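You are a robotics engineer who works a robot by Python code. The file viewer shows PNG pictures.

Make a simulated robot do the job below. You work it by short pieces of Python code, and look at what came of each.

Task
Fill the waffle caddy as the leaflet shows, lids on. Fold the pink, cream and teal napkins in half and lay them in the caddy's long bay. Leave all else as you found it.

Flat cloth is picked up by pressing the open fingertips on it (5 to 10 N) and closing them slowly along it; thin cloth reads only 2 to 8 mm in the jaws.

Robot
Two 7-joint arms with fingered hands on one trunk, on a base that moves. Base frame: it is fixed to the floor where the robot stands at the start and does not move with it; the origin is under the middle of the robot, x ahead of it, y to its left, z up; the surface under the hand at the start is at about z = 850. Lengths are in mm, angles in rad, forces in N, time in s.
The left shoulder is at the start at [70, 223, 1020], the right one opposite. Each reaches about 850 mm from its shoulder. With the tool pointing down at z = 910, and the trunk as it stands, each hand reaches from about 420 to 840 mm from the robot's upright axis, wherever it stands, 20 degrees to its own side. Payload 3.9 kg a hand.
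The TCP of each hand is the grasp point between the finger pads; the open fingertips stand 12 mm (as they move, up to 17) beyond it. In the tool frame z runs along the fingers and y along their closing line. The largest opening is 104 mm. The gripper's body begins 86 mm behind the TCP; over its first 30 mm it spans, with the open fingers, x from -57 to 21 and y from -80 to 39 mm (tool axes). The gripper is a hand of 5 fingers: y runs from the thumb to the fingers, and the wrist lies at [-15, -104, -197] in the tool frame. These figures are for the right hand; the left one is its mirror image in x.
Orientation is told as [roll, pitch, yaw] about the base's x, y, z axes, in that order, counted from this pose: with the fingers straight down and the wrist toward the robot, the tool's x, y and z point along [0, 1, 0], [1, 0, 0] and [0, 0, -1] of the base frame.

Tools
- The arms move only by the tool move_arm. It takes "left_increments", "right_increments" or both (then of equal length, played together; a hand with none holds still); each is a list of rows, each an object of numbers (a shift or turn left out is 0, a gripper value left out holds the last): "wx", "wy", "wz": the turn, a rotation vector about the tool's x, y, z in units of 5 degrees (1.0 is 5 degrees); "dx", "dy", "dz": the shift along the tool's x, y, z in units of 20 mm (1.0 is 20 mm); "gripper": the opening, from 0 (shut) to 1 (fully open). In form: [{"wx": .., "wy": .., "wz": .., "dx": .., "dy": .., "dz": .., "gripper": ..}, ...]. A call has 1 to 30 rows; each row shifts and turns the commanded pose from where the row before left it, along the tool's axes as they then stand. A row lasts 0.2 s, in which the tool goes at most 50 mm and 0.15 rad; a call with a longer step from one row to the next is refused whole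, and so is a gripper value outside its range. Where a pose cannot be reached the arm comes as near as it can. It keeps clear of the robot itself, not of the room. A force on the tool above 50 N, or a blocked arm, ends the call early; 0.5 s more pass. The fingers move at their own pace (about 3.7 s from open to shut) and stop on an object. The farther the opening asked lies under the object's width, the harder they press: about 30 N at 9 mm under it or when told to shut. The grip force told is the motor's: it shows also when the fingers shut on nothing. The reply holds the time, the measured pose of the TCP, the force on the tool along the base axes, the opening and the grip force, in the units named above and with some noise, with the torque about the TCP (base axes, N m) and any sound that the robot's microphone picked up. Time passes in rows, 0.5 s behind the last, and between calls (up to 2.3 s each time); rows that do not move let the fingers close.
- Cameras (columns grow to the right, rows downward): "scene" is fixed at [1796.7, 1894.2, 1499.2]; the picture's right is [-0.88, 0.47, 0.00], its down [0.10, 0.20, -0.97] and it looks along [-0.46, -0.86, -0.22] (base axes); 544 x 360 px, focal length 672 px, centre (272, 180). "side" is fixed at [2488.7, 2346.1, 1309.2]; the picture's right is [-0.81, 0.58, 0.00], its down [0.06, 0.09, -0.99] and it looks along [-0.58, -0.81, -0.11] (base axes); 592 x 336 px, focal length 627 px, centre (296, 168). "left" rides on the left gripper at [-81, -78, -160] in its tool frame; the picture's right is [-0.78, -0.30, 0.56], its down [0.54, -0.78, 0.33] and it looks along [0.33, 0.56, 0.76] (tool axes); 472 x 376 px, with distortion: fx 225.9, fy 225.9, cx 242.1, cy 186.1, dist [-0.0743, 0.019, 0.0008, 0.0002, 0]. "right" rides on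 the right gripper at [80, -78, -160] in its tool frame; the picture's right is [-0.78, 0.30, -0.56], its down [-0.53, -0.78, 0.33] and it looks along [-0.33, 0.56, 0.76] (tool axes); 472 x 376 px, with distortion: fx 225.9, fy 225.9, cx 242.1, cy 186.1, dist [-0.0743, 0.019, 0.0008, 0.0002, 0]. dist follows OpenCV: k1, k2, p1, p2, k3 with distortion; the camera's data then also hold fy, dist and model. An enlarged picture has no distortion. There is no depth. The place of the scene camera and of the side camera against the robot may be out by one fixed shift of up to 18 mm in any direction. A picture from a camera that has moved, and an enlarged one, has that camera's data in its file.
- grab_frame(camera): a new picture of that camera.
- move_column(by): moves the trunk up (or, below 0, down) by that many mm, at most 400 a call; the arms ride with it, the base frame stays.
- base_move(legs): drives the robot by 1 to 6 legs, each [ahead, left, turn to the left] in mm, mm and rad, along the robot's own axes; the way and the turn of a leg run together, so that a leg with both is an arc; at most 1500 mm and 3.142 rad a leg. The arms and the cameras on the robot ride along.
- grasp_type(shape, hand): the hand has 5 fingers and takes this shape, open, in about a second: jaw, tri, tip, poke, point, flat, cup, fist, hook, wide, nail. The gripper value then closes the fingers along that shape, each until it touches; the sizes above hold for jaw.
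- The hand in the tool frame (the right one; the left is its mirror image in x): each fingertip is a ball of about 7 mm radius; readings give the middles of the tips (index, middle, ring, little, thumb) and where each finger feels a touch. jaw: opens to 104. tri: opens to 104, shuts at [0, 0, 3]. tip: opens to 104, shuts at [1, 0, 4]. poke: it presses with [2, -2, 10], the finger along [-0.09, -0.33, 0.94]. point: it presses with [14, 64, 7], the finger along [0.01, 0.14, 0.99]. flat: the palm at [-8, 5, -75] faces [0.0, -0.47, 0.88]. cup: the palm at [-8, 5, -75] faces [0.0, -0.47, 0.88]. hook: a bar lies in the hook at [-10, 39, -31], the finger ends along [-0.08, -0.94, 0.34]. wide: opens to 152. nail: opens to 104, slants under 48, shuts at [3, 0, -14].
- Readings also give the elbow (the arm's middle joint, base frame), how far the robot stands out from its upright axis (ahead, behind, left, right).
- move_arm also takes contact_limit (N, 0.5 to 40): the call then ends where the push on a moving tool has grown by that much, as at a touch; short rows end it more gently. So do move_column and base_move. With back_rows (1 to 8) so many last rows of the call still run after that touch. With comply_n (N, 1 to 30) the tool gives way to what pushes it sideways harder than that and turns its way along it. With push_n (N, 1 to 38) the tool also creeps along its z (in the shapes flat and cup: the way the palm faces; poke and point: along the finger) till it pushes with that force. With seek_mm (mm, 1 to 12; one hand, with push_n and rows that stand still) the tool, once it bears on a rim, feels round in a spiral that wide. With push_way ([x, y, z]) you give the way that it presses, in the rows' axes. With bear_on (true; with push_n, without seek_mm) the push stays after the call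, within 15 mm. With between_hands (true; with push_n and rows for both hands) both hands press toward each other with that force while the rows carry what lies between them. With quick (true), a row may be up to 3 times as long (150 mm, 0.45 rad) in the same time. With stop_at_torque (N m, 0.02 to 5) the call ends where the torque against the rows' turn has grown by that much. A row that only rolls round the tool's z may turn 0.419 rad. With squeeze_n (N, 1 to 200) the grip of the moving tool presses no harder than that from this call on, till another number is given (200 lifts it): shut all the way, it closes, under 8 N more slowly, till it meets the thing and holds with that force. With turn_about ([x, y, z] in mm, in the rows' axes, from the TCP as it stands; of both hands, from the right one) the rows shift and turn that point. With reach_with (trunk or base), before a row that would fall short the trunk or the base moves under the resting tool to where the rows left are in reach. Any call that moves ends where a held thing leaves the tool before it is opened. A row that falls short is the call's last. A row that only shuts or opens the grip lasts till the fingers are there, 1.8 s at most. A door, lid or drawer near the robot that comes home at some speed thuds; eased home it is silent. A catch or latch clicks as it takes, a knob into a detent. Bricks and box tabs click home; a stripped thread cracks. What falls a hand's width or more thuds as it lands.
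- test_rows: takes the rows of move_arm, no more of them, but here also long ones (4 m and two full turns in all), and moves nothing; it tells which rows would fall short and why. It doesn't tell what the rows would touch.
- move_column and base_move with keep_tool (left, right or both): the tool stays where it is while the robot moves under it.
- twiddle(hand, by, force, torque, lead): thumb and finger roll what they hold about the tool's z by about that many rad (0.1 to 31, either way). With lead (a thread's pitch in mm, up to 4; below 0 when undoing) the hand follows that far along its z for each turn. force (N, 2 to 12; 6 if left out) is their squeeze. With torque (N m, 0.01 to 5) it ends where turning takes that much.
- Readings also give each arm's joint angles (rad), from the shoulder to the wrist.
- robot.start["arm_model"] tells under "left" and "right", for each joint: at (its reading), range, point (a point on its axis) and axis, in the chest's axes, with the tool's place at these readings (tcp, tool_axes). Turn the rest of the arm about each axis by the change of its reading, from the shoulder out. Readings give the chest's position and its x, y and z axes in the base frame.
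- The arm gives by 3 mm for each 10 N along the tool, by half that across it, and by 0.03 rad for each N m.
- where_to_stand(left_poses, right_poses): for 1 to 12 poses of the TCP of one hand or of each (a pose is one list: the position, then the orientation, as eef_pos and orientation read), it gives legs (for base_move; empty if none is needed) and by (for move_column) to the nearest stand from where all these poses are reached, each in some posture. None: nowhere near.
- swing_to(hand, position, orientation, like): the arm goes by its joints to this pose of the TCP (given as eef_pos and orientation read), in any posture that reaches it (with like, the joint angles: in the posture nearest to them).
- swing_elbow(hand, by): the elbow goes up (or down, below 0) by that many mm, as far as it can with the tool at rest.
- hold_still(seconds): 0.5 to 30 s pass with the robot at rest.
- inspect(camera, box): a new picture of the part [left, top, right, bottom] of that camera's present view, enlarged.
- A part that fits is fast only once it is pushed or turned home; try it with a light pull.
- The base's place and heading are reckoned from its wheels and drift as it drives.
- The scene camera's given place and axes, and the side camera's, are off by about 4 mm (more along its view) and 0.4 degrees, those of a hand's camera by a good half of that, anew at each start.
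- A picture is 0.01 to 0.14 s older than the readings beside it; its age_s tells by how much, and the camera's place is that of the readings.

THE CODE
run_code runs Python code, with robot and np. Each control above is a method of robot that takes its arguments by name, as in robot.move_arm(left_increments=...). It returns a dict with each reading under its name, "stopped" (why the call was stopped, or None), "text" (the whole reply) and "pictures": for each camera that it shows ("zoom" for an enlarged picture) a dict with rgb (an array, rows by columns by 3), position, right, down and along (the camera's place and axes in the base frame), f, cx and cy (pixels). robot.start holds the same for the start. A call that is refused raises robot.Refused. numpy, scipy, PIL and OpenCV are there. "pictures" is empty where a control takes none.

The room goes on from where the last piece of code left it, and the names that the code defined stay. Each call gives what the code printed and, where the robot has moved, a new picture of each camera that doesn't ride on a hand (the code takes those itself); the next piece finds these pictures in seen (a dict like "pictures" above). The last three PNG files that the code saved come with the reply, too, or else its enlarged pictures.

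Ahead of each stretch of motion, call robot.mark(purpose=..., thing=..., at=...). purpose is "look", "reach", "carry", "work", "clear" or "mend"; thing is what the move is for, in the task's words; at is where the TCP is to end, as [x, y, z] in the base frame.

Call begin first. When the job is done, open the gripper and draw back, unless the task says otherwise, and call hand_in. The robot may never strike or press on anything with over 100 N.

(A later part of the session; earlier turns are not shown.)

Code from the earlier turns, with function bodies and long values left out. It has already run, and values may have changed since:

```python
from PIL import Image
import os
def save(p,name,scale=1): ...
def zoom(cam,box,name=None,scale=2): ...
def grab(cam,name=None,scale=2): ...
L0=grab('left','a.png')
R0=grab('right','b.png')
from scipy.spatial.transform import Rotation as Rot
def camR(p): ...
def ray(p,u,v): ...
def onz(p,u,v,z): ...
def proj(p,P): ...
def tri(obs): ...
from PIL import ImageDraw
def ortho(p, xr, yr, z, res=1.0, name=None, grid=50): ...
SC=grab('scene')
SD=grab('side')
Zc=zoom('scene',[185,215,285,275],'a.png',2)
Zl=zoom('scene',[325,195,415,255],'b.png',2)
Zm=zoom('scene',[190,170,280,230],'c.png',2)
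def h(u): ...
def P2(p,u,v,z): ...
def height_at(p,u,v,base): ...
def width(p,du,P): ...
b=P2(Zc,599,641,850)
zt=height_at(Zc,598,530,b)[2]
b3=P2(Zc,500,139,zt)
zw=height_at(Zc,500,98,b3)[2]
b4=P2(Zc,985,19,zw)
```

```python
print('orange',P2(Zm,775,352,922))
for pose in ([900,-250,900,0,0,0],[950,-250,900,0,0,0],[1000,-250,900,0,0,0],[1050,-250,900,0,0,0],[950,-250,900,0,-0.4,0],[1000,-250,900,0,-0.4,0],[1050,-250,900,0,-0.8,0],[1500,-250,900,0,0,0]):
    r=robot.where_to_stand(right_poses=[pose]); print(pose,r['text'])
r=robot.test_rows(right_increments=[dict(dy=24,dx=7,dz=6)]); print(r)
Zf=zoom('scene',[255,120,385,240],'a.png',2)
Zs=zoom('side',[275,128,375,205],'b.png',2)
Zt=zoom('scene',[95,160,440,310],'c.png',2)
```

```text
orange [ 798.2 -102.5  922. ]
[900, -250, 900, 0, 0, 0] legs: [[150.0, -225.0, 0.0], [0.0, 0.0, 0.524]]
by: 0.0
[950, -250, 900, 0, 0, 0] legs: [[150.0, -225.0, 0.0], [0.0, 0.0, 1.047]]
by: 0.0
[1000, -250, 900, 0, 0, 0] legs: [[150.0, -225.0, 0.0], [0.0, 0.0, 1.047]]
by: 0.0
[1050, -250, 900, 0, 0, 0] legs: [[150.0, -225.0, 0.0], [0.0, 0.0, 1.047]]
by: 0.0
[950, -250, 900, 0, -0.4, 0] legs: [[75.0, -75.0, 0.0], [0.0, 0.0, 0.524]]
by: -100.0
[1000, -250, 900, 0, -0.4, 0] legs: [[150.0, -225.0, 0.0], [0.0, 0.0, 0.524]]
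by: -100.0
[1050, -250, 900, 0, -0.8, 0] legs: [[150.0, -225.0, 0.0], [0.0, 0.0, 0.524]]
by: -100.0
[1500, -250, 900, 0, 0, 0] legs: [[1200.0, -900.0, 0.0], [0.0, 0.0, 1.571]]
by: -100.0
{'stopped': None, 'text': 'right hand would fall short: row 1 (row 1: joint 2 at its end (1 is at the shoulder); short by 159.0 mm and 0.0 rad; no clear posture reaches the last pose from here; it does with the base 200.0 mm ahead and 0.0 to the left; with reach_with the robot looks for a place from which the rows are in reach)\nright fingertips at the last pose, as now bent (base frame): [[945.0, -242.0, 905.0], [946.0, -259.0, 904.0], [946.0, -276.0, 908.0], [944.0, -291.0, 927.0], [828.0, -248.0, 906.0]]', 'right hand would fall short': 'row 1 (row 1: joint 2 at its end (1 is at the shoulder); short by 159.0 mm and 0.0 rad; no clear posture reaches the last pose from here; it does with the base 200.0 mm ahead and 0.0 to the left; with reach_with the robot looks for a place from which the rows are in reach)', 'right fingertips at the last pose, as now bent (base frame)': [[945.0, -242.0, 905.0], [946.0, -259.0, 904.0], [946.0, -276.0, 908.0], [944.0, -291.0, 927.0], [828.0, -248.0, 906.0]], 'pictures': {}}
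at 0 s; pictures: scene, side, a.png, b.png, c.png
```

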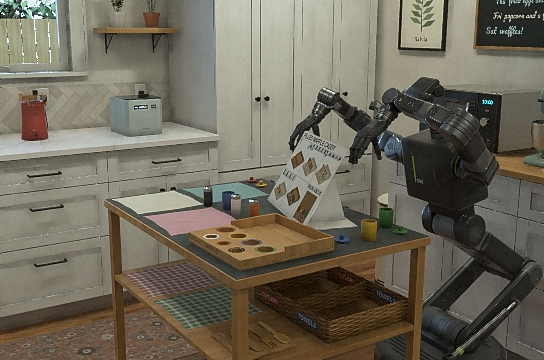

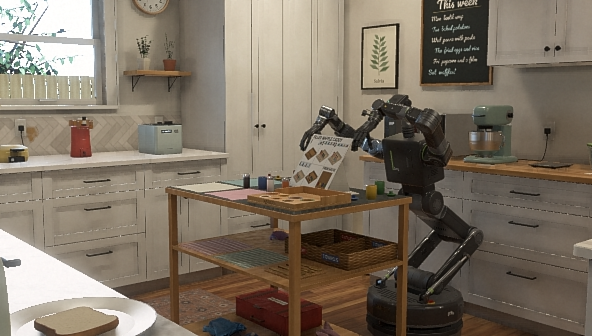

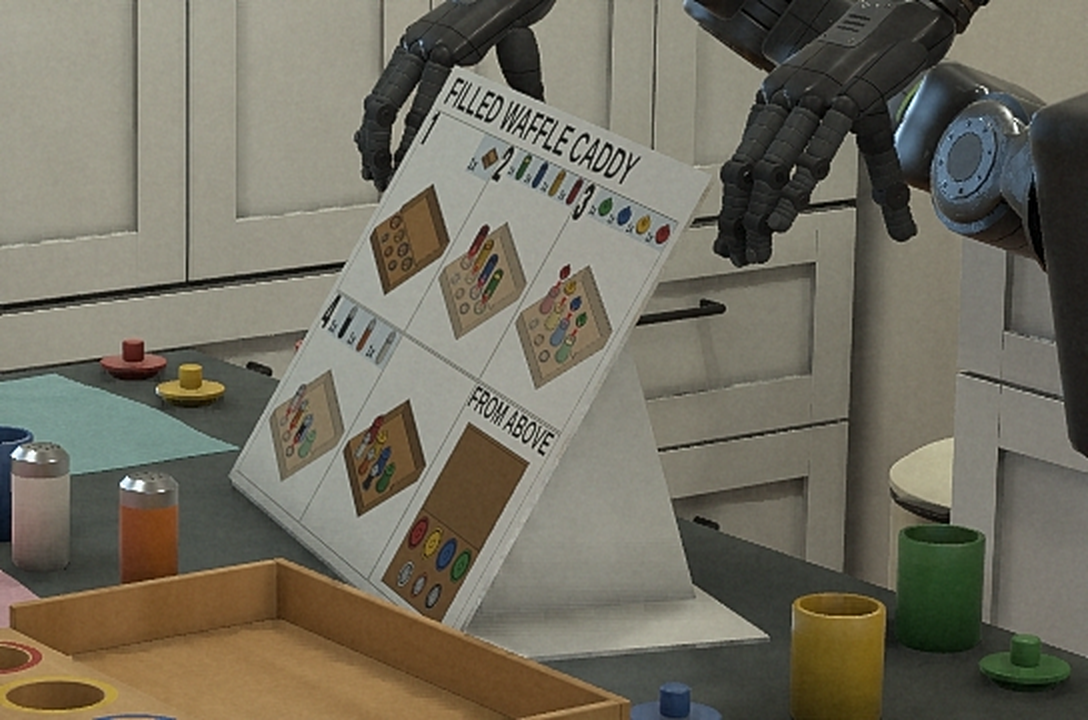

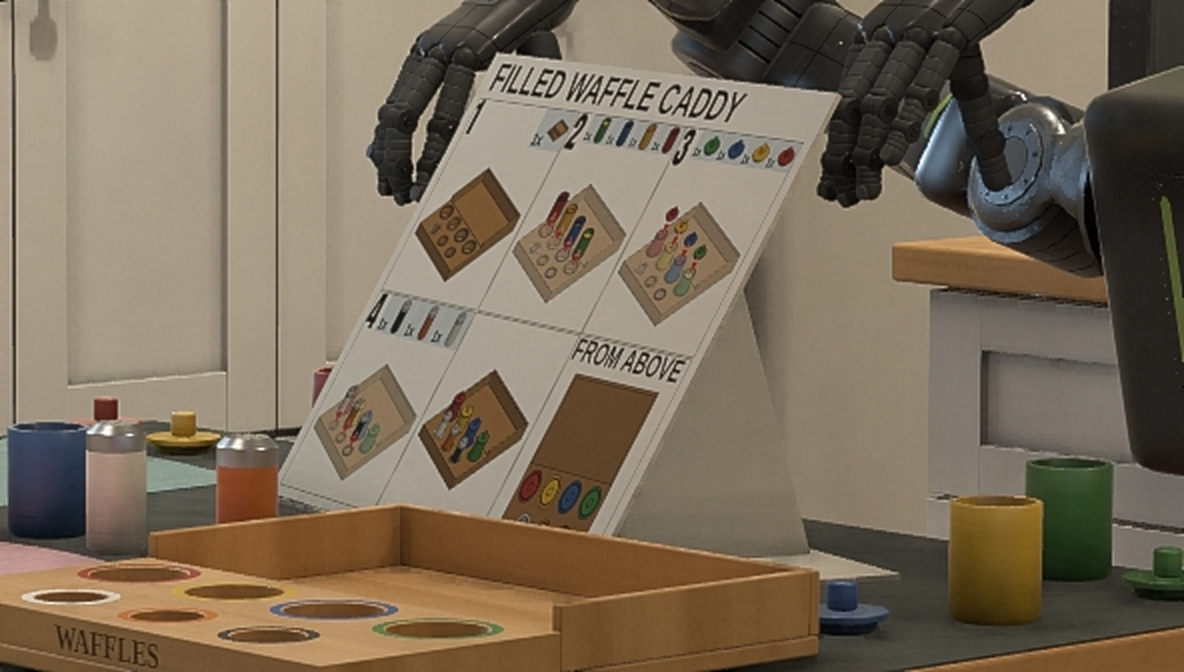

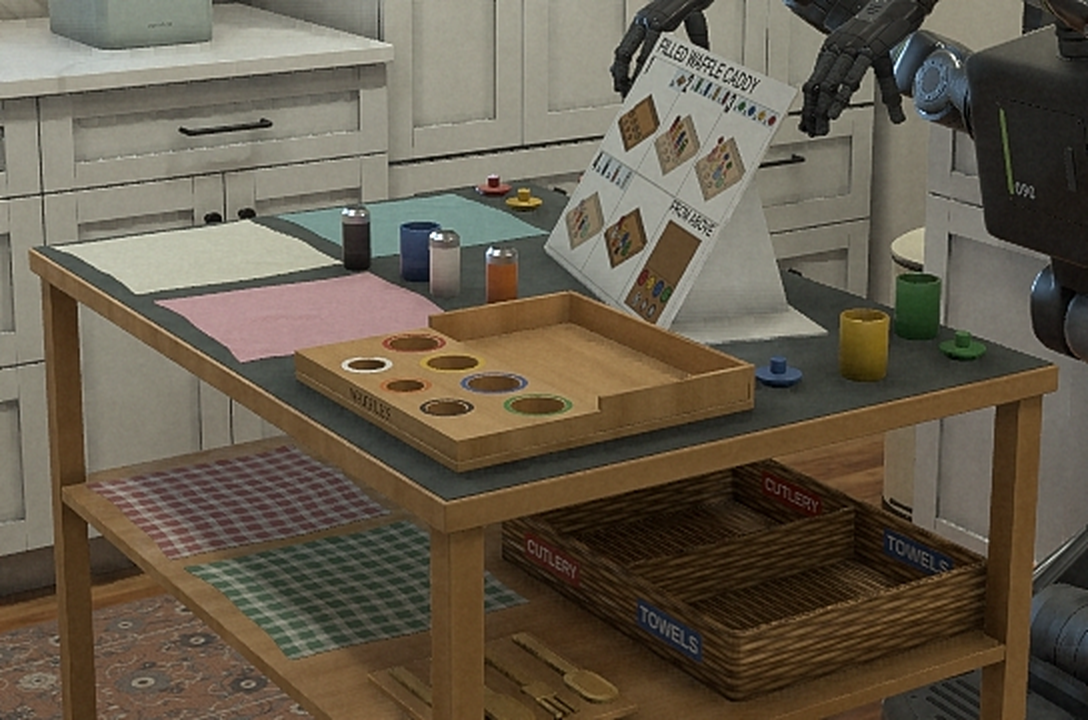

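```python
def T2(*obs): return tri([(p,h(u),h(v)) for p,u,v in obs])
print('leaf top left',T2((Zf,712,174),(L0,254,303),(Zs,840,96)))
print('leaf top right',T2((Zf,454,67),(R0,450,10),(Zs,497,54)))
print('leaf bottom right',T2((Zf,233,482),(R0,388,247)))
print('foot left',T2((Zf,768,636),(L0,505,461)))
print('foot right',P2(R0,232,383,852))
for n,(u,v) in dict(farleft=(444,503),nearleft=(1058,368),farright=(28,250)).items(): print(n,P2(Zt,u,v,850))
print('nearright',P2(Zm,858,99,850),P2(R0,628,576,850),'nearleft',P2(L0,398,690,850))
print('black top',T2((Zm,219,201),(R0,522,109)))
print('blue top',T2((Zm,464,270),(R0,453,87)))
print('red cup top',P2(R0,454,384,910.5))
print('green lid',T2((Zl,907,377),(L0,415,598)), 'blue lid',T2((Zl,206,474),(L0,383,404)))
zoom('right',[180,140,300,240],'a.png',2)
zoom('left',[150,280,250,376],'b.png',2)
zoom('side',[440,150,592,336],'c.png',2)
```

```text
leaf top left (array([ 564.2,  118.7, 1120.2]), [8.230687727233423, 7.201416888214082, 12.433522127554452])
leaf top right (array([ 487.7, -286.3, 1120.7]), [9.703181449975878, 5.646619668963891, 14.778615670810812])
leaf bottom right (array([ 631.7, -315.7,  849. ]), [0.42542476091653525, 0.4254247609166854])
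foot left (array([528.5, 133.8, 850.8]), [3.9097376574294285, 3.909737657429395])
foot right [ 441.5 -278.5  852. ]
farleft [1097.3  383.6  850. ]
nearleft [398.3 340.3 850. ]
farright [1188.2 -615.3  850. ]
nearright [ 480.9 -667.9  850. ] [ 462.5 -687.2  850. ] nearleft [377.8 322.9 850. ]
black top (array([ 865.4, -350. ,  921.2]), [0.7296354891031458, 0.7296354891031359])
blue top (array([ 816.9, -275.8,  910.4]), [0.007641904596308518, 0.007641904596112792])
red cup top [ 503.9 -408.7  910.5]
green lid (array([446.1, 256.4, 871.8]), [4.962620073738926, 4.9626200737388215]) blue lid (array([662.5, 246.1, 871. ]), [7.232462752731583, 7.232462752731467])
at 0 s; pictures: a.png, b.png, c.png
```

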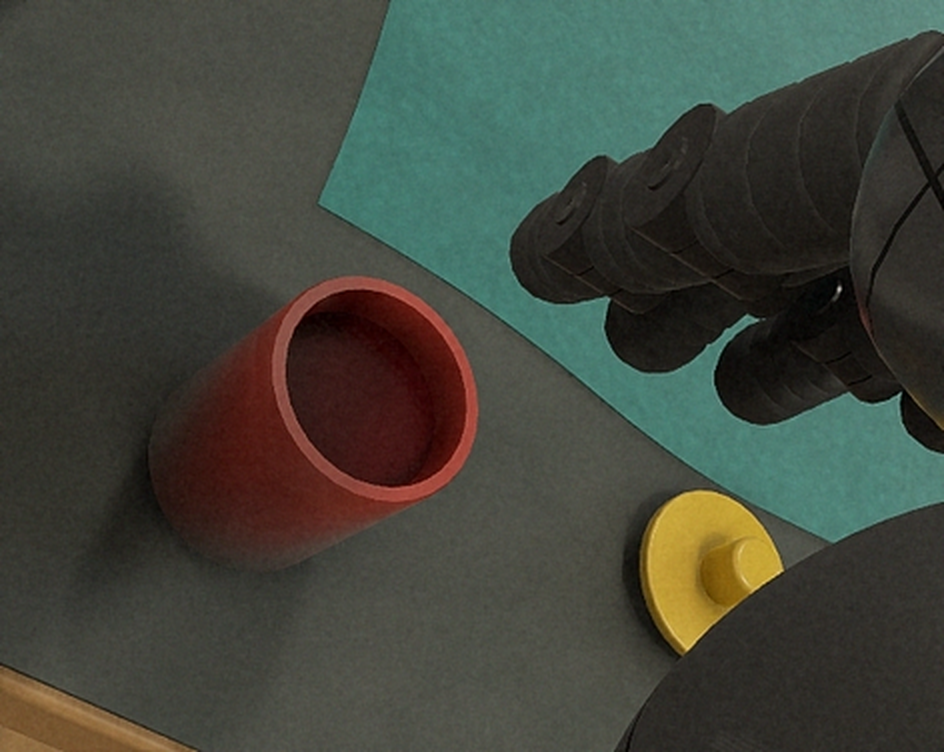

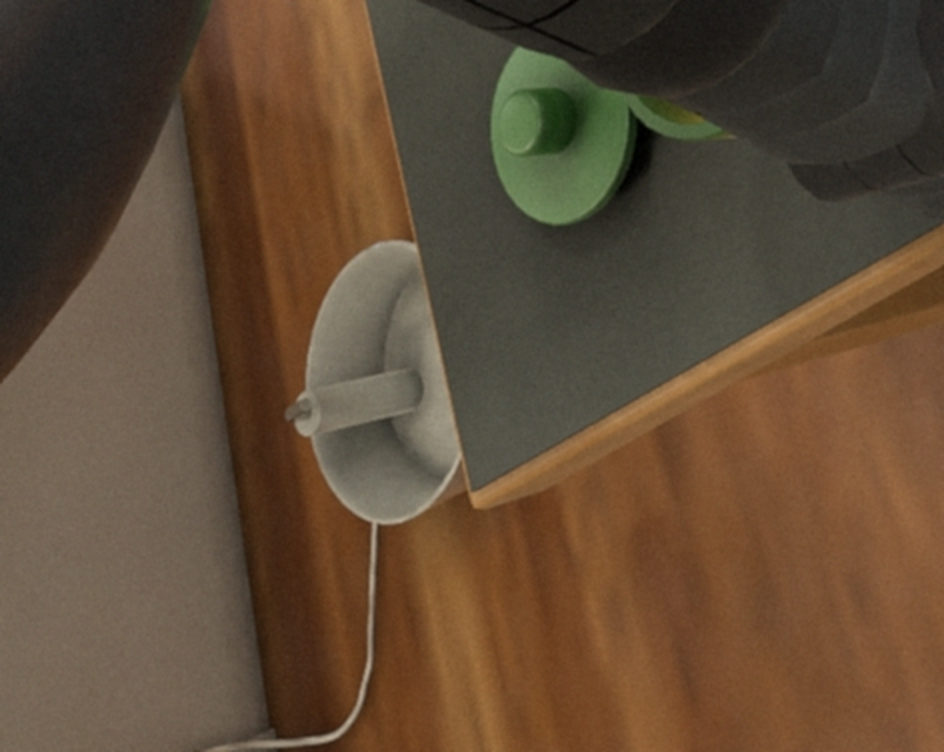

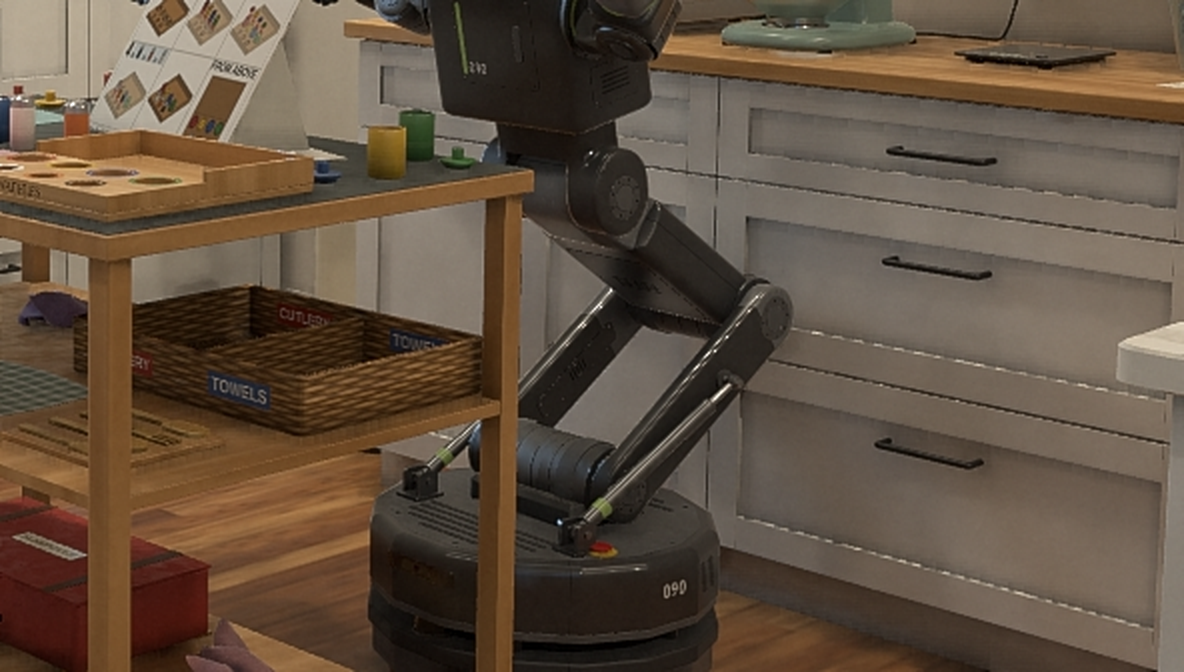

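```python
Zq=zoom('side',[440,150,592,336])
for z in (880,900,920): print('penin',P2(Zq,1120,342,z))
Zw=zoom('left',[150,280,250,376])
for u,v in ((180,100),(272,730),(385,380),(385,243),(385,522),(308,400)): print(u,v,P2(Zw,u,v,0),P2(Zw,u,v,100))
for u,v in ((360,38),(1184,120)): print('back counter',P2(Zq,u,v,880))
for u,v in ((0,232),(150,302),(210,335)): print('far counter',onz(SD,u,v,900))
for u,v in ((0,150),(218,136)): print('right counter',onz(SC,u,v,890))
print('right floor',onz(SC,0,340,0),onz(SC,100,318,0))
zoom('left',[0,0,300,230],'a.png',2)
zoom('right',[200,0,472,220],'b.png',2)
zoom('right',[0,200,340,376],'c.png',2)
```

```text
penin [ 732.6 1327.4  880. ]
penin [ 814.4 1374.9  900. ]
penin [ 896.2 1422.3  920. ]
180 100 [ 855.6 1474.4    0. ] [ 814.8 1350.2  100. ]
272 730 [ 317.7 1423.8    0. ] [ 321.  1303.7  100. ]
385 380 [ 530.2 1235.2    0. ] [ 516.  1130.6  100. ]
385 243 [ 635.  1211.5    0. ] [ 612.2 1108.9  100. ]
385 522 [ 428.7 1258.1    0. ] [ 422.9 1151.7  100. ]
308 400 [ 541.5 1334.9    0. ] [ 526.5 1222.2  100. ]
back counter [ -548.9 -1056.8   880. ]
back counter [-677.3  591.3  880. ]
far counter [2118.8  229.9  900. ]
far counter [2006.6 1157.7  900. ]
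far counter [1992.4 1391.7  900. ]
right counter [ 1431.2 -1711.9   890. ]
right counter [  277.3 -1601.9   890. ]
right floor [ 1540.5 -1415.8     0. ] [ 1043.5 -1439.6     0. ]
at 0 s; pictures: a.png, b.png, c.png
```

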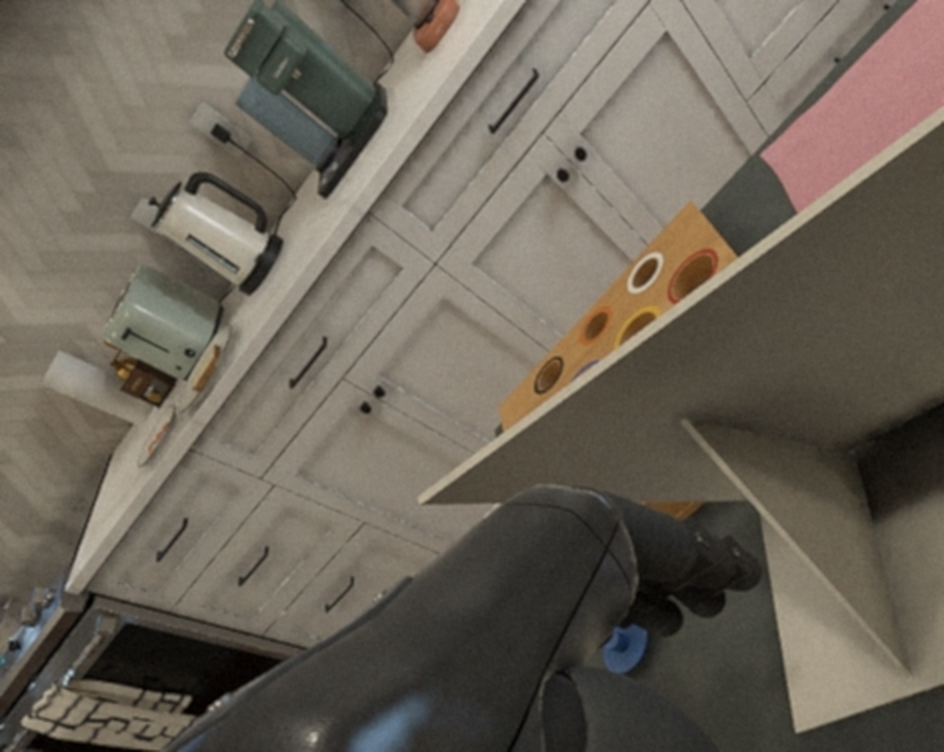

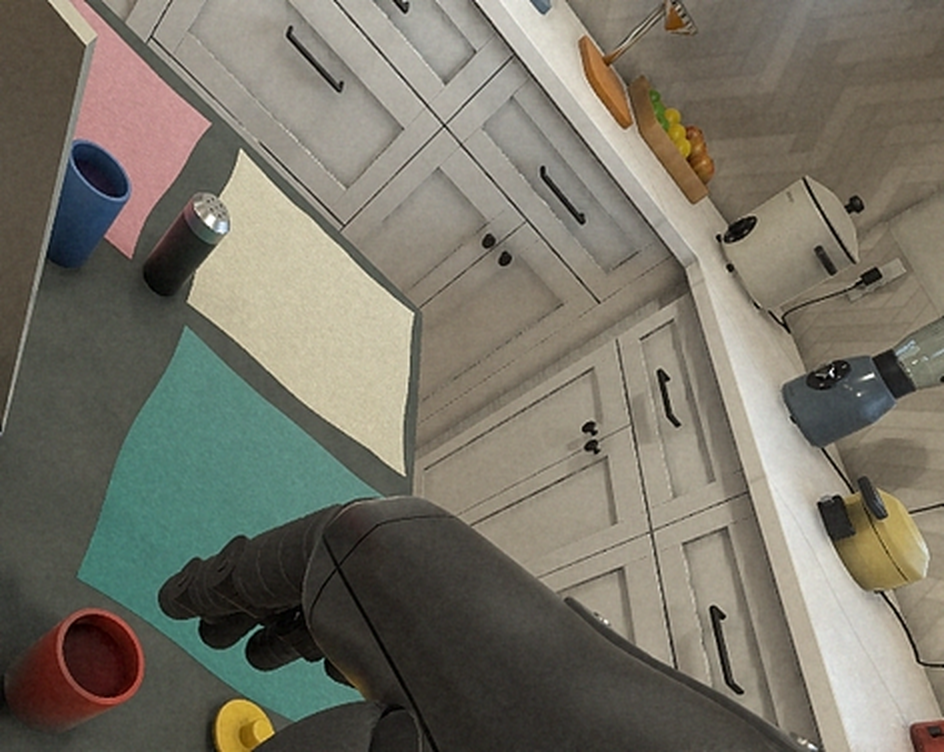

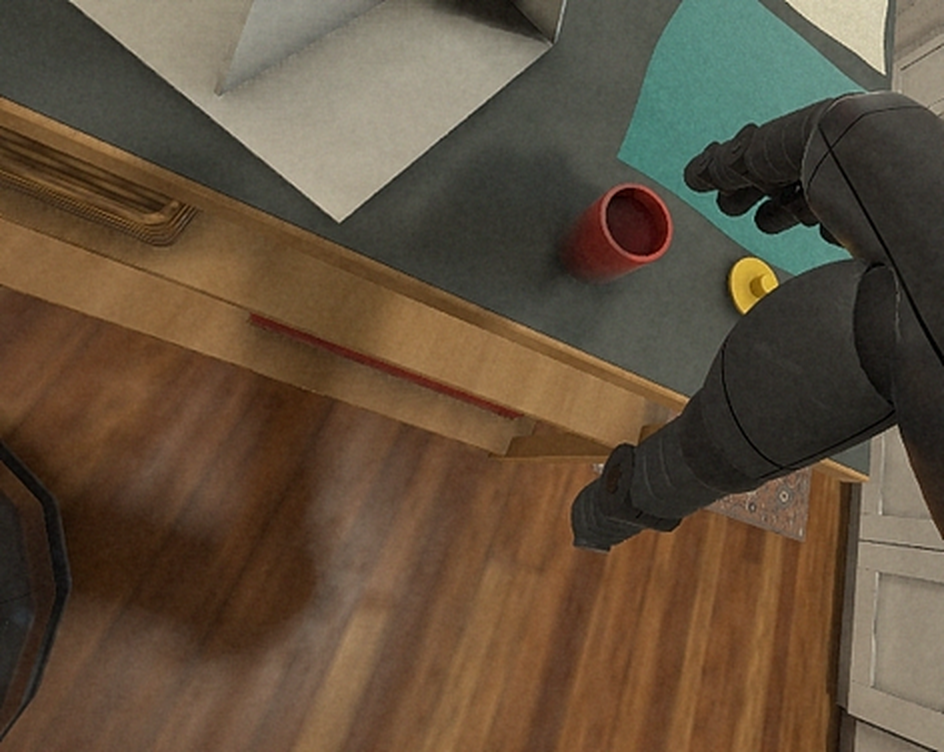

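```python
from scipy.interpolate import CubicSpline, PchipInterpolator
from scipy.optimize import least_squares, minimize
from scipy import ndimage as ndi
RB=np.array([[0,1,0],[1,0,0],[0,0,-1.]]).T
def Rori(o): return Rot.from_euler('xyz',o).as_matrix()@RB
def oriR(R): return Rot.from_matrix(R@RB.T).as_euler('xyz')
def RY(yaw,pitch=0,roll=0): return Rori(np.radians([roll,pitch,yaw]))
ST={}
def upd(r):
    for k,v in r.items():
        if k not in('pictures','text'): ST[k]=v
    return r
upd(robot.start)
def pose(hd): return np.array(ST[hd+'_eef_pos'],float),Rori(ST[hd+'_orientation'])
def show(r=None,hands=('left','right')):
    if r is not None and r.get('stopped'): print('STOPPED:',r['stopped'])
    if r is not None:
        for k in r:
            if k not in robot.start: print('  ',k,':',r[k])
    for hd in hands:
        print(hd,np.array(ST[hd+'_eef_pos']),'ori',np.degrees(ST[hd+'_orientation']),'F',ST[hd+'_force'],'T',ST[hd+'_ft_torque'],'open',ST[hd+'_opening'],'grip',ST[hd+'_finger_force'],'q',ST[hd+'_joint angles'],'elbow',ST[hd+'_elbow'])
    print('t',ST['time'],'base',ST['robot x, y, heading'],'chest',ST['chest position'],'out',ST['stands out'])
def rows_from(p0,R0,poses):
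    rows=[];p,R=p0.copy(),R0.copy()
    for P,Q,g in poses:
        d=R.T@(P-p)/20; w=Rot.from_matrix(R.T@Q).as_rotvec()/np.radians(5)
        row=dict(dx=float(d[0]),dy=float(d[1]),dz=float(d[2]),wx=float(w[0]),wy=float(w[1]),wz=float(w[2]))
        if g is not None: row['gripper']=float(np.clip(g,0,1))
        rows.append(row);p,R=P,Q
    return rows
def dense(p0,R0,wps):
    # smooth curve through way points (P,R); returns a function of s in 0..1 and its length in rows at full speed
    Ps=[p0]+[np.array(w[0],float) for w in wps]; Rs=[R0]
    for w in wps: Rs.append(Rs[-1] if w[1] is None else w[1])
    rv=[Rot.from_matrix(R@R0.T).as_rotvec() for R in Rs]
    X=np.hstack([np.array(Ps),np.array(rv)*300])
    d=np.maximum(np.linalg.norm(np.diff(X,axis=0),axis=1),1e-3); t=np.r_[0,np.cumsum(d)]
    f=PchipInterpolator(t,X); tt=np.linspace(0,t[-1],400); XX=f(tt)
    ds=np.maximum(np.linalg.norm(np.diff(XX[:,:3],axis=0),axis=1),np.linalg.norm(np.diff(XX[:,3:],axis=0),axis=1))+1e-9
    S=np.r_[0,np.cumsum(ds)]
    def at(s):
        x=f(np.interp(s*S[-1],S,tt)); return x[:3],Rot.from_rotvec(x[3:]/300).as_matrix()@R0
    return at,S[-1]
def profile(n,ramp=3):
    v=np.array([min(1,(i+.7)/ramp,(n-i-.3)/ramp) for i in range(n)]); return np.cumsum(v)/v.sum()
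def plan(paths,step=36,n=None,grip={},ramp=3,hold=0):
    D={hd:dense(*pose(hd),w) for hd,w in paths.items()}
    L=max(d[1] for d in D.values())
    if n is None:
        n=1
        while np.max(np.diff(np.r_[0,profile(n,ramp)]))*L>step: n+=1
    s=profile(n,ramp);out={};PP={}
    for hd,(at,_) in D.items():
        g=grip.get(hd); poses=[(*at(x),(None if g is None else (g(x) if callable(g) else g/104.))) for x in s]
        poses+= [(poses[-1][0],poses[-1][1],None)]*hold
        PP[hd]=poses; out[hd+'_increments']=rows_from(*pose(hd),poses)
    plan.last=PP
    return out
def test(pl):
    r=robot.test_rows(**{k:v[:30] for k,v in pl.items()}); print(r['text']); return r
def run(pl,quiet=False,**kw):
    n=len(next(iter(pl.values())))
    for i in range(0,n,30):
        r=upd(robot.move_arm(**{k:v[i:i+30] for k,v in pl.items()},**kw))
        if r['stopped']: break
    if not quiet: show(r,[k.split('_')[0] for k in pl])
    return r
AM=robot.start['arm_model']
def chest(): return np.array(ST['chest position'],float),np.array(ST['chest axes'],float).T
def fk(hd,q,ch=None):
    m=AM[hd];R=np.eye(3);t=np.zeros(3);pts=[]
    for i in range(7):
        a=np.array(m['axis'][i]);p=np.array(m['point'][i]); pts.append(R@p+t)
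        Ri=Rot.from_rotvec(a/np.linalg.norm(a)*(q[i]-m['at'][i])).as_matrix()
        t=R@(p-Ri@p)+t;R=R@Ri
    c,C=ch or chest()
    return C@(R@np.array(m['tcp'])+t)+c,C@R@np.array(m['tool_axes']).T,np.array(pts)@C.T+c
def ik(hd,P,R,q0=None,ch=None,w=3):
    lo,hi=np.array(AM[hd]['range']).T; q0=np.clip(np.array(q0 if q0 is not None else ST[hd+'_joint angles'],float),lo+1e-3,hi-1e-3)
    def res(q):
        p,r,_=fk(hd,q,ch); m=np.minimum(q-lo,hi-q)
        return np.r_[p-P,300*Rot.from_matrix(r@R.T).as_rotvec(),0.3*(q-q0),w*np.maximum(0,0.45-m)]
    s=least_squares(res,q0,bounds=(lo,hi)); return s.x,np.linalg.norm(s.fun[:6]),np.minimum(s.x-lo,hi-s.x).min()
for hd in('left','right'):
    p,R,pts=fk(hd,ST[hd+'_joint angles']); print(p,pts[3],pts[5])
def box_for(p,P,half):
    uv=proj(p,P)[0]; dist=np.linalg.norm(np.array(P)-p['position']); r=max(half*p['f']/dist,20)
    H,W=p['rgb'].shape[:2]
    return [int(max(0,uv[0]-r*W/H)),int(max(0,uv[1]-r)),int(min(W,uv[0]+r*W/H)),int(min(H,uv[1]+r))]
def sample(p,PP):
    uv=proj(p,PP.reshape(-1,3)); im=np.asarray(p['rgb']).astype(np.float32)
    v=np.stack([ndi.map_coordinates(im[...,c],[uv[:,1],uv[:,0]],order=1,cval=np.nan) for c in range(3)],-1)
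    return v.reshape(PP.shape[:-1]+(3,))
def fitcirc(p,C,radii,search=6,cap=12,name=None,d=0.4):
    C=np.array(C,float);a=np.linspace(0,2*np.pi,120,endpoint=False);U=np.stack([np.cos(a),np.sin(a),0*a],1)
    def sc(c,d):
        s=0
        for r in radii:
            g=np.linalg.norm(sample(p,c+U*(r+d))-sample(p,c+U*(r-d)),axis=-1); g=np.nan_to_num(g); s+=np.mean(g/(g+cap))
        return s/len(radii)
    best=max(((sc(C+[x,y,0],0.8),x,y) for x in np.arange(-search,search+.1,1) for y in np.arange(-search,search+.1,1)))
    o=minimize(lambda v:-sc(C+[v[0],v[1],0],d),best[1:],method='Nelder-Mead',options=dict(xatol=.03,fatol=1e-4,initial_simplex=np.array(best[1:])+np.array([[0,0],[.6,0],[0,.6]])))
    c=C+[o.x[0],o.x[1],0]
    if name: overlay(p,[c+U*r for r in radii],name)
    return c,-o.fun
def overlay(p,curves,name,scale=2):
    I=Image.fromarray(np.asarray(p['rgb']).astype(np.uint8)); I=I.resize((I.width*scale,I.height*scale),Image.LANCZOS); d=ImageDraw.Draw(I)
    for cv in curves:
        for u,v in proj(p,cv): d.point((u*scale+(scale-1)/2,v*scale+(scale-1)/2),fill=(0,255,255)); d.point((u*scale+(scale-1)/2+1,v*scale+(scale-1)/2),fill=(0,255,255))
    I.save(name)
def look(cam,P,half=45):
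    p=grab(cam); return zoom(cam,box_for(p,P,half))
z=look('right',[504,-409,900]); print(fitcirc(z,[504,-409,910.3],[24,21],name='a.png'))
z=look('left',[445,178,900],60); save(z,'b.png',2)
```

```text
[ 434.3   44.4 1058.5] [ 310.6  356.8 1198.4] [ 329.9   59.8 1255.7]
[ 406.5 -387.3 1028.2] [  59.2 -539.6 1106. ] [ 301.7 -402.4 1225.2]
(array([ 505.1, -409.5,  910.3]), np.float64(0.8960767388343811))
at 0 s; pictures: a.png, b.png
```

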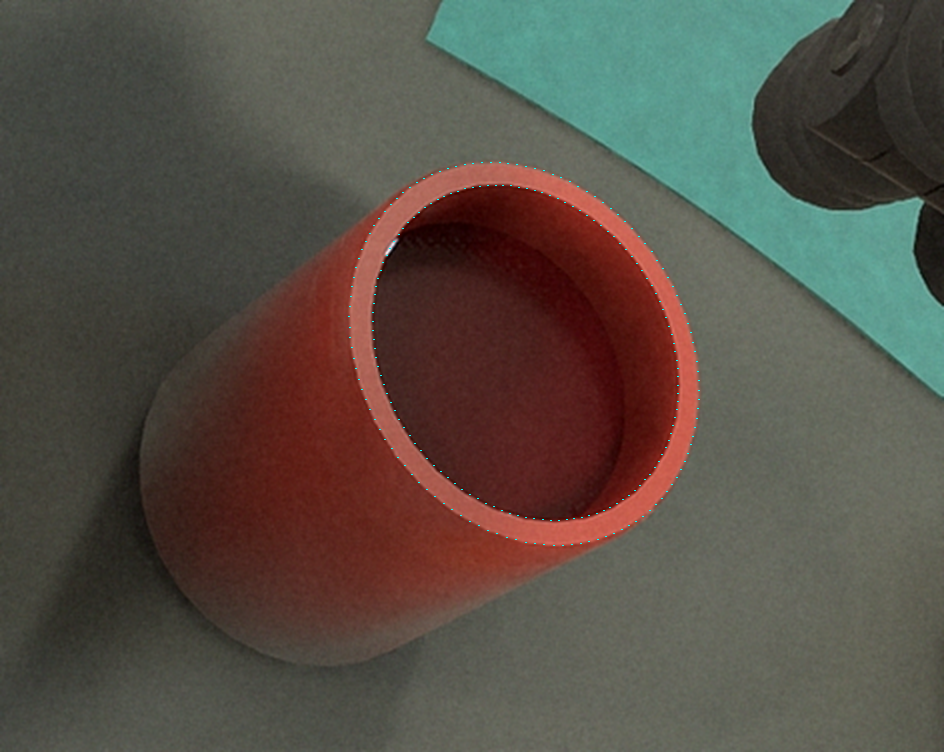

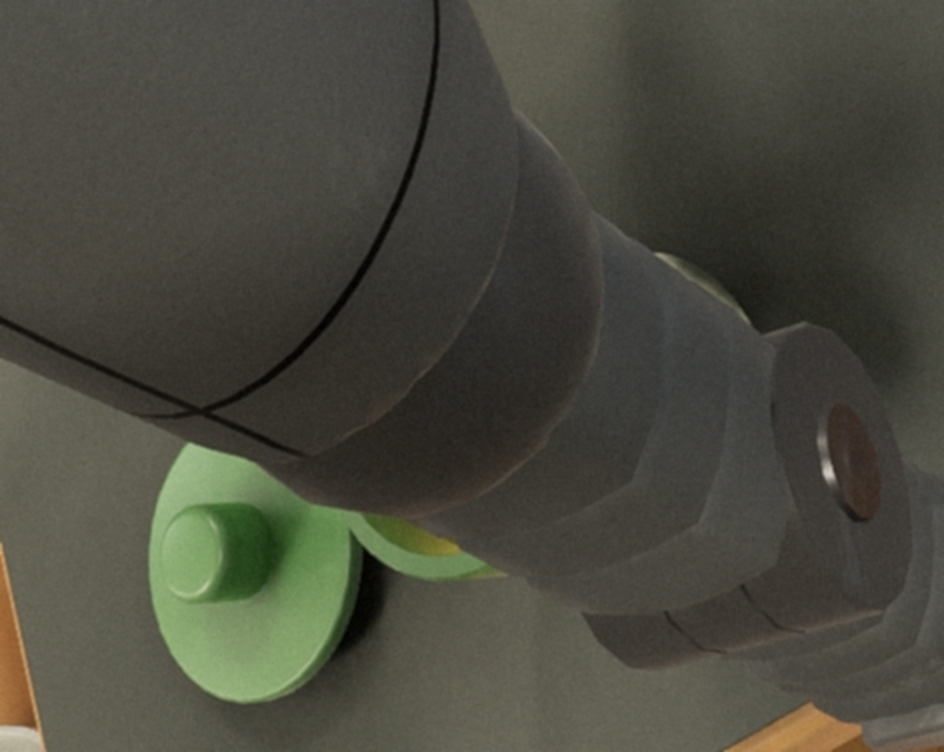

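```python
np.set_printoptions(precision=2,suppress=True,linewidth=170)
for yaw in (-30,-15,0,15):
    print('L',yaw,ik('left',np.array([445,177,892.]),RY(yaw)))
    print('R',-yaw,ik('right',np.array([505,-409,892.]),RY(-yaw)))
pl=plan({'left':[([445,172,970],RY(0)),([445,177,892],RY(0))],'right':[([500,-412,970],RY(10)),([505,-409,892],RY(10))]})
r=test(pl)
```

```text
L -30 (array([ 2.07,  1.13, -1.63,  2.28,  1.39, -1.13,  0.71]), np.float64(0.008726745332954793), np.float64(0.23628038375636207))
R 30 (array([-0.2 ,  1.86,  0.39,  1.73,  2.02, -0.88, -0.33]), np.float64(0.0013182919822058408), np.float64(0.7098196222731212))
L -15 (array([ 2.1 ,  1.07, -1.66,  2.33,  1.26, -1.27,  1.08]), np.float64(0.010746362483891932), np.float64(0.18527273091188956))
R 15 (array([-0.09,  1.87,  0.3 ,  1.84,  1.77, -0.84,  0.11]), np.float64(0.000858024009438553), np.float64(0.6721261799109286))
L 0 (array([ 2.13,  0.98, -1.68,  2.35,  1.2 , -1.44,  1.4 ]), np.float64(0.011535667180714835), np.float64(0.165666382007839))
R 0 (array([-0.06,  1.91,  0.26,  1.92,  1.54, -0.86,  0.57]), np.float64(0.0006173837321360309), np.float64(0.5885127081662325))
L 15 (array([ 2.22,  0.87, -1.78,  2.33,  1.22, -1.56,  1.72]), np.float64(0.011073897901845603), np.float64(0.18014608620834105))
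R -15 (array([-0.11,  1.98,  0.29,  1.98,  1.37, -0.95,  0.98]), np.float64(0.0007361031005490325), np.float64(0.5338412572307292))
every row is in reach
left fingertips at the last pose, as now bent (base frame): [[502.0, 172.0, 890.0], [503.0, 189.0, 889.0], [504.0, 206.0, 893.0], [501.0, 221.0, 912.0], [385.0, 178.0, 891.0]]
right fingertips at the last pose, as now bent (base frame): [[560.0, -392.0, 891.0], [564.0, -409.0, 890.0], [567.0, -426.0, 894.0], [568.0, -441.0, 913.0], [446.0, -418.0, 892.0]]
at 0 s; pictures: scene, side
```

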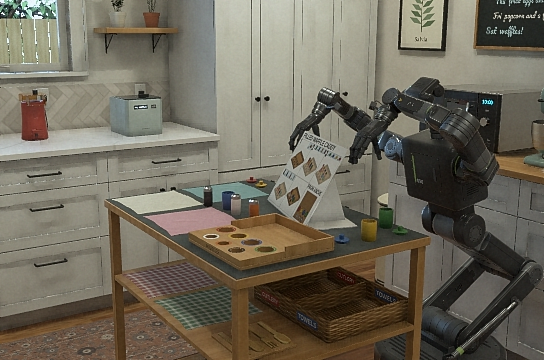

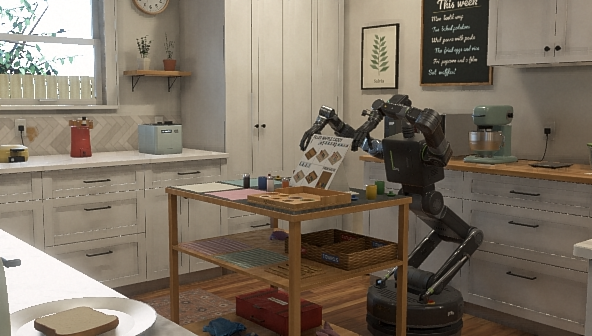

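```python
robot.mark(purpose='reach',thing='red cup (right hand) and green cup (left hand)',at=[505,-409,892])
r=upd(robot.grasp_type(shape='tri',hand='right')); r=upd(robot.grasp_type(shape='tri',hand='left'))
print(ST['right_fingertips'],ST['left_fingertips'])
pl=plan({'left':[([442,150,1010],RY(-3)),([445,177,950],RY(-5))],'right':[([495,-410,985],RY(8)),([505,-409,950],RY(10))]},grip={'left':80,'right':80},step=30)
r=run(pl)
print(ST['right_fingertips'],ST['left_fingertips'])
zr=look('right',[505,-409,900]); print(fitcirc(zr,[505,-409,910.3],[24,21],name='a.png'))
zl=look('left',[445,178,900]); print(fitcirc(zl,[445,178,910.3],[24,21],search=9,name='b.png'))
```

```text
[[8.6, 58.2, 2.5], [-9.3, 58.5, 4.3], [-25.2, -7.3, -54.8], [-36.7, -8.1, -61.5], [0.1, -60.4, 1.6]] [[-7.9, 57.7, 2.7], [9.5, 59.5, 3.9], [25.3, -7.8, -50.6], [37.3, -8.7, -56.1], [0.1, -59.7, 2.3]]
   left joints allow a turn about the tool's z of : [3.84, -2.269]
   right joints allow a turn about the tool's z of : [2.793, -2.269]
left [444.4 178.3 950.6] ori [ 0.    0.11 -5.21] F [0.1, 0.0, 0.1] T [0.0, 0.02, 0.0] open 79.8 grip 0.0 q [2.175, 0.997, -1.517, 2.278, 1.384, -1.489, 1.208] elbow [249.0, 487.0, 1096.0]
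right [ 504.5 -408.5  952.2] ori [-0.11  0.11  9.68] F [-0.2, 0.0, 0.0] T [0.0, -0.02, 0.0] open 78.0 grip 0.0 q [0.003, 1.934, 0.34, 1.82, 1.806, -0.962, 0.227] elbow [113.0, -527.0, 1137.0]
t 5.0 base [-2.9, 2.6, -0.001] chest [31.6, -0.7, 1028.0] out [580.0, 430.0, 550.0, 600.0]
[[9.0, 47.1, 3.7], [-9.1, 46.8, 3.8], [-25.2, -7.3, -54.8], [-36.5, -8.1, -62.3], [0.7, -48.0, 3.0]] [[-8.2, 46.9, 4.7], [8.8, 47.6, 4.6], [25.6, -7.0, -55.1], [36.6, -8.0, -62.2], [-0.7, -47.5, 2.9]]
(array([ 503.99, -408.8 ,  910.3 ]), np.float64(0.8065340518951416))
(array([442.31, 179.04, 910.3 ]), np.float64(0.5979435443878174))
at 5 s; pictures: scene, side, a.png, b.png
```

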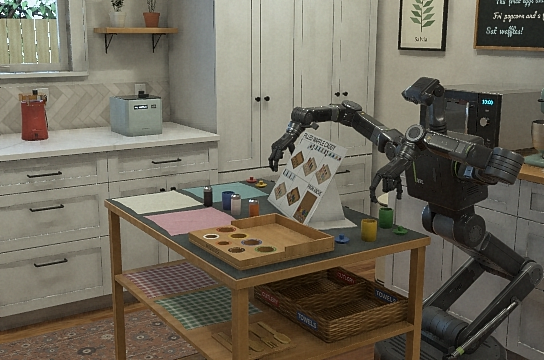

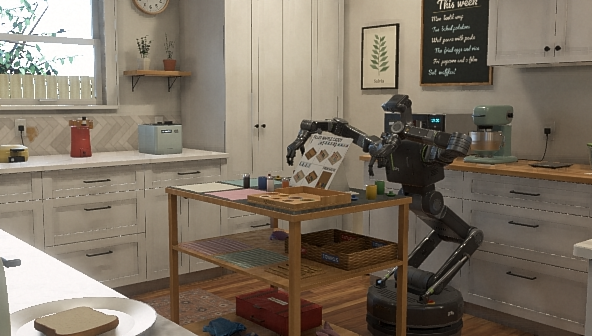

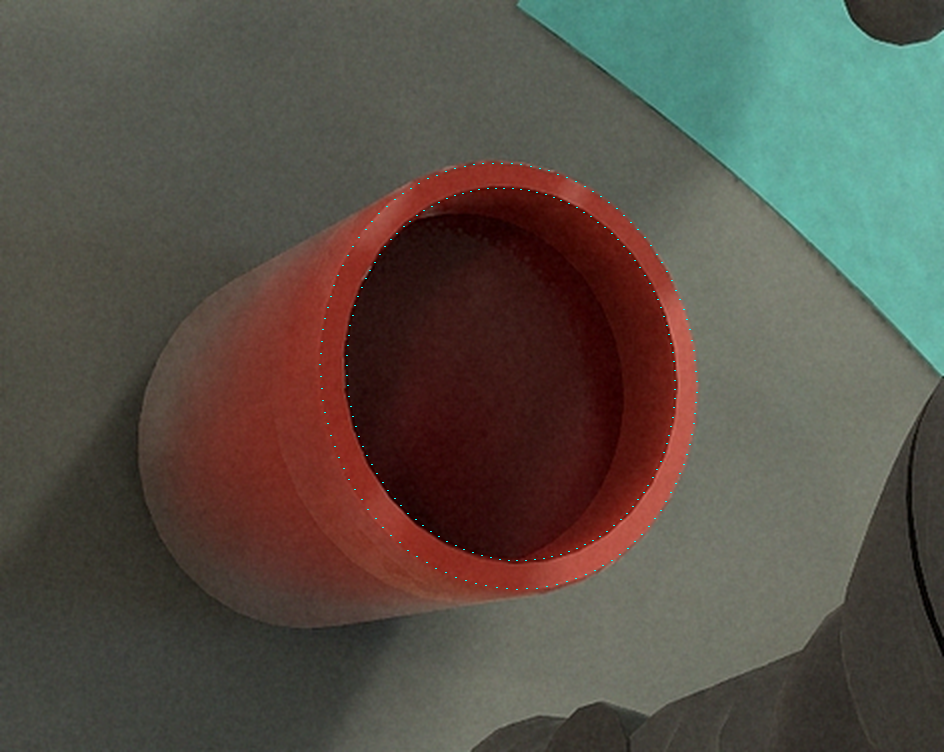

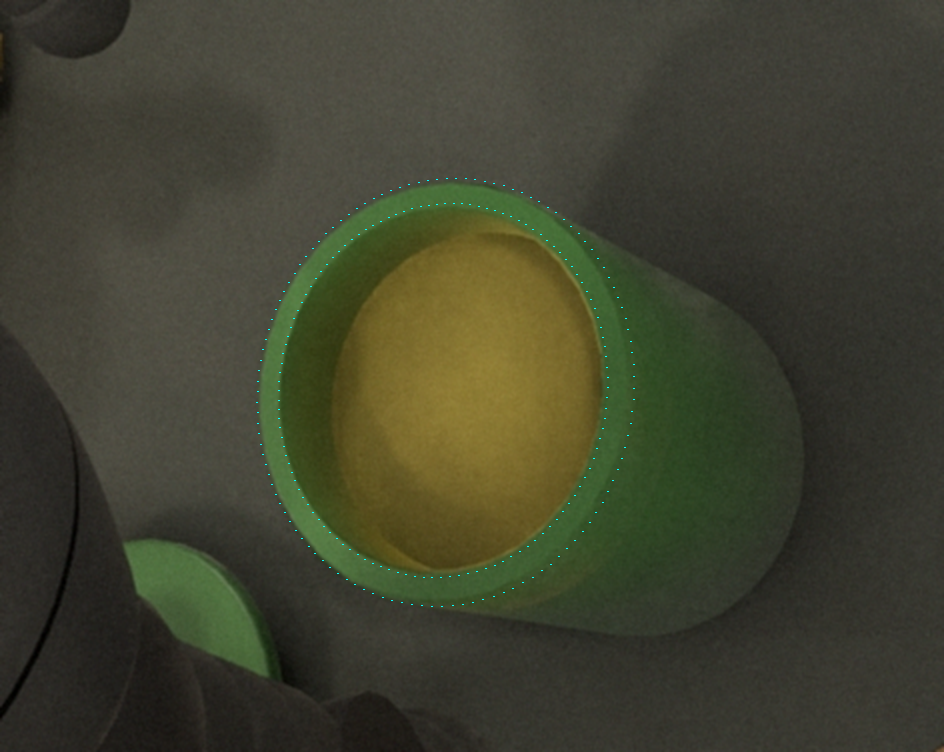

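```python
def fit3(p,C,radii,name=None,cap=12,dz=None):
    a=np.linspace(0,2*np.pi,180,endpoint=False);U=np.stack([np.cos(a),np.sin(a),0*a],1)
    C=np.array(C,float); o=np.array(p['position']); v=(C-o)/np.linalg.norm(C-o); dz=dz or [0]*len(radii)
    def cen(x): return C+[x[0],x[1],0]+v*x[2]
    def sc(x,d=0.35):
        c=cen(x);s=0
        for r,k in zip(radii,dz):
            g=np.nan_to_num(np.linalg.norm(sample(p,c+[0,0,k]+U*(r+d))-sample(p,c+[0,0,k]+U*(r-d)),axis=-1)); s+=np.mean(g/(g+cap))
        return -s/len(radii)
    best=min((minimize(sc,[0,0,t],method='Nelder-Mead',options=dict(xatol=.03,fatol=1e-5,initial_simplex=np.array([0,0,t])+np.array([[0,0,0],[.4,0,0],[0,.4,0],[0,0,2]]))) for t in(-6,-2,2,6)),key=lambda s:s.fun)
    c=cen(best.x)
    if name: overlay(p,[c+[0,0,k]+U[::2]*r for r,k in zip(radii,dz)],name)
    return c,round(-best.fun,3)
print(fit3(zr,[504,-408.8,910.3],[24,21],'a.png'),fit3(zr,[504,-408.8,910.3],[21]))
print(fit3(zl,[442.3,179,910.3],[24,21],'b.png'),fit3(zl,[442.3,179,910.3],[21]))
for hd in('left','right'):
    p=grab(hd); tips=np.array(ST[hd+'_fingertips']); P,R=pose(hd); W=tips@R.T+P
    cur=[]
    for w in W[[0,1,4]]:
        v=w-p['position'];v/=np.linalg.norm(v);e1=np.cross(v,[0,0,1]);e1/=np.linalg.norm(e1);e2=np.cross(v,e1);a=np.linspace(0,6.28,40)
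        cur.append(w+7*(np.outer(np.cos(a),e1)+np.outer(np.sin(a),e2)))
    z=zoom(hd,box_for(p,P,75)); overlay(z,cur,hd+'.png')
Image.fromarray(np.hstack([np.array(Image.open('left.png')),np.array(Image.open('right.png'))])).save('c.png'); os.remove('left.png');os.remove('right.png')
```

```text
(array([ 503.37, -408.3 ,  911.69]), np.float64(0.813)) (array([ 503.25, -408.18,  912.05]), np.float64(0.887))
(array([444.25, 180.9 , 905.84]), np.float64(0.71)) (array([443.66, 180.28, 907.18]), np.float64(0.756))
at 5 s; pictures: a.png, b.png, c.png
```

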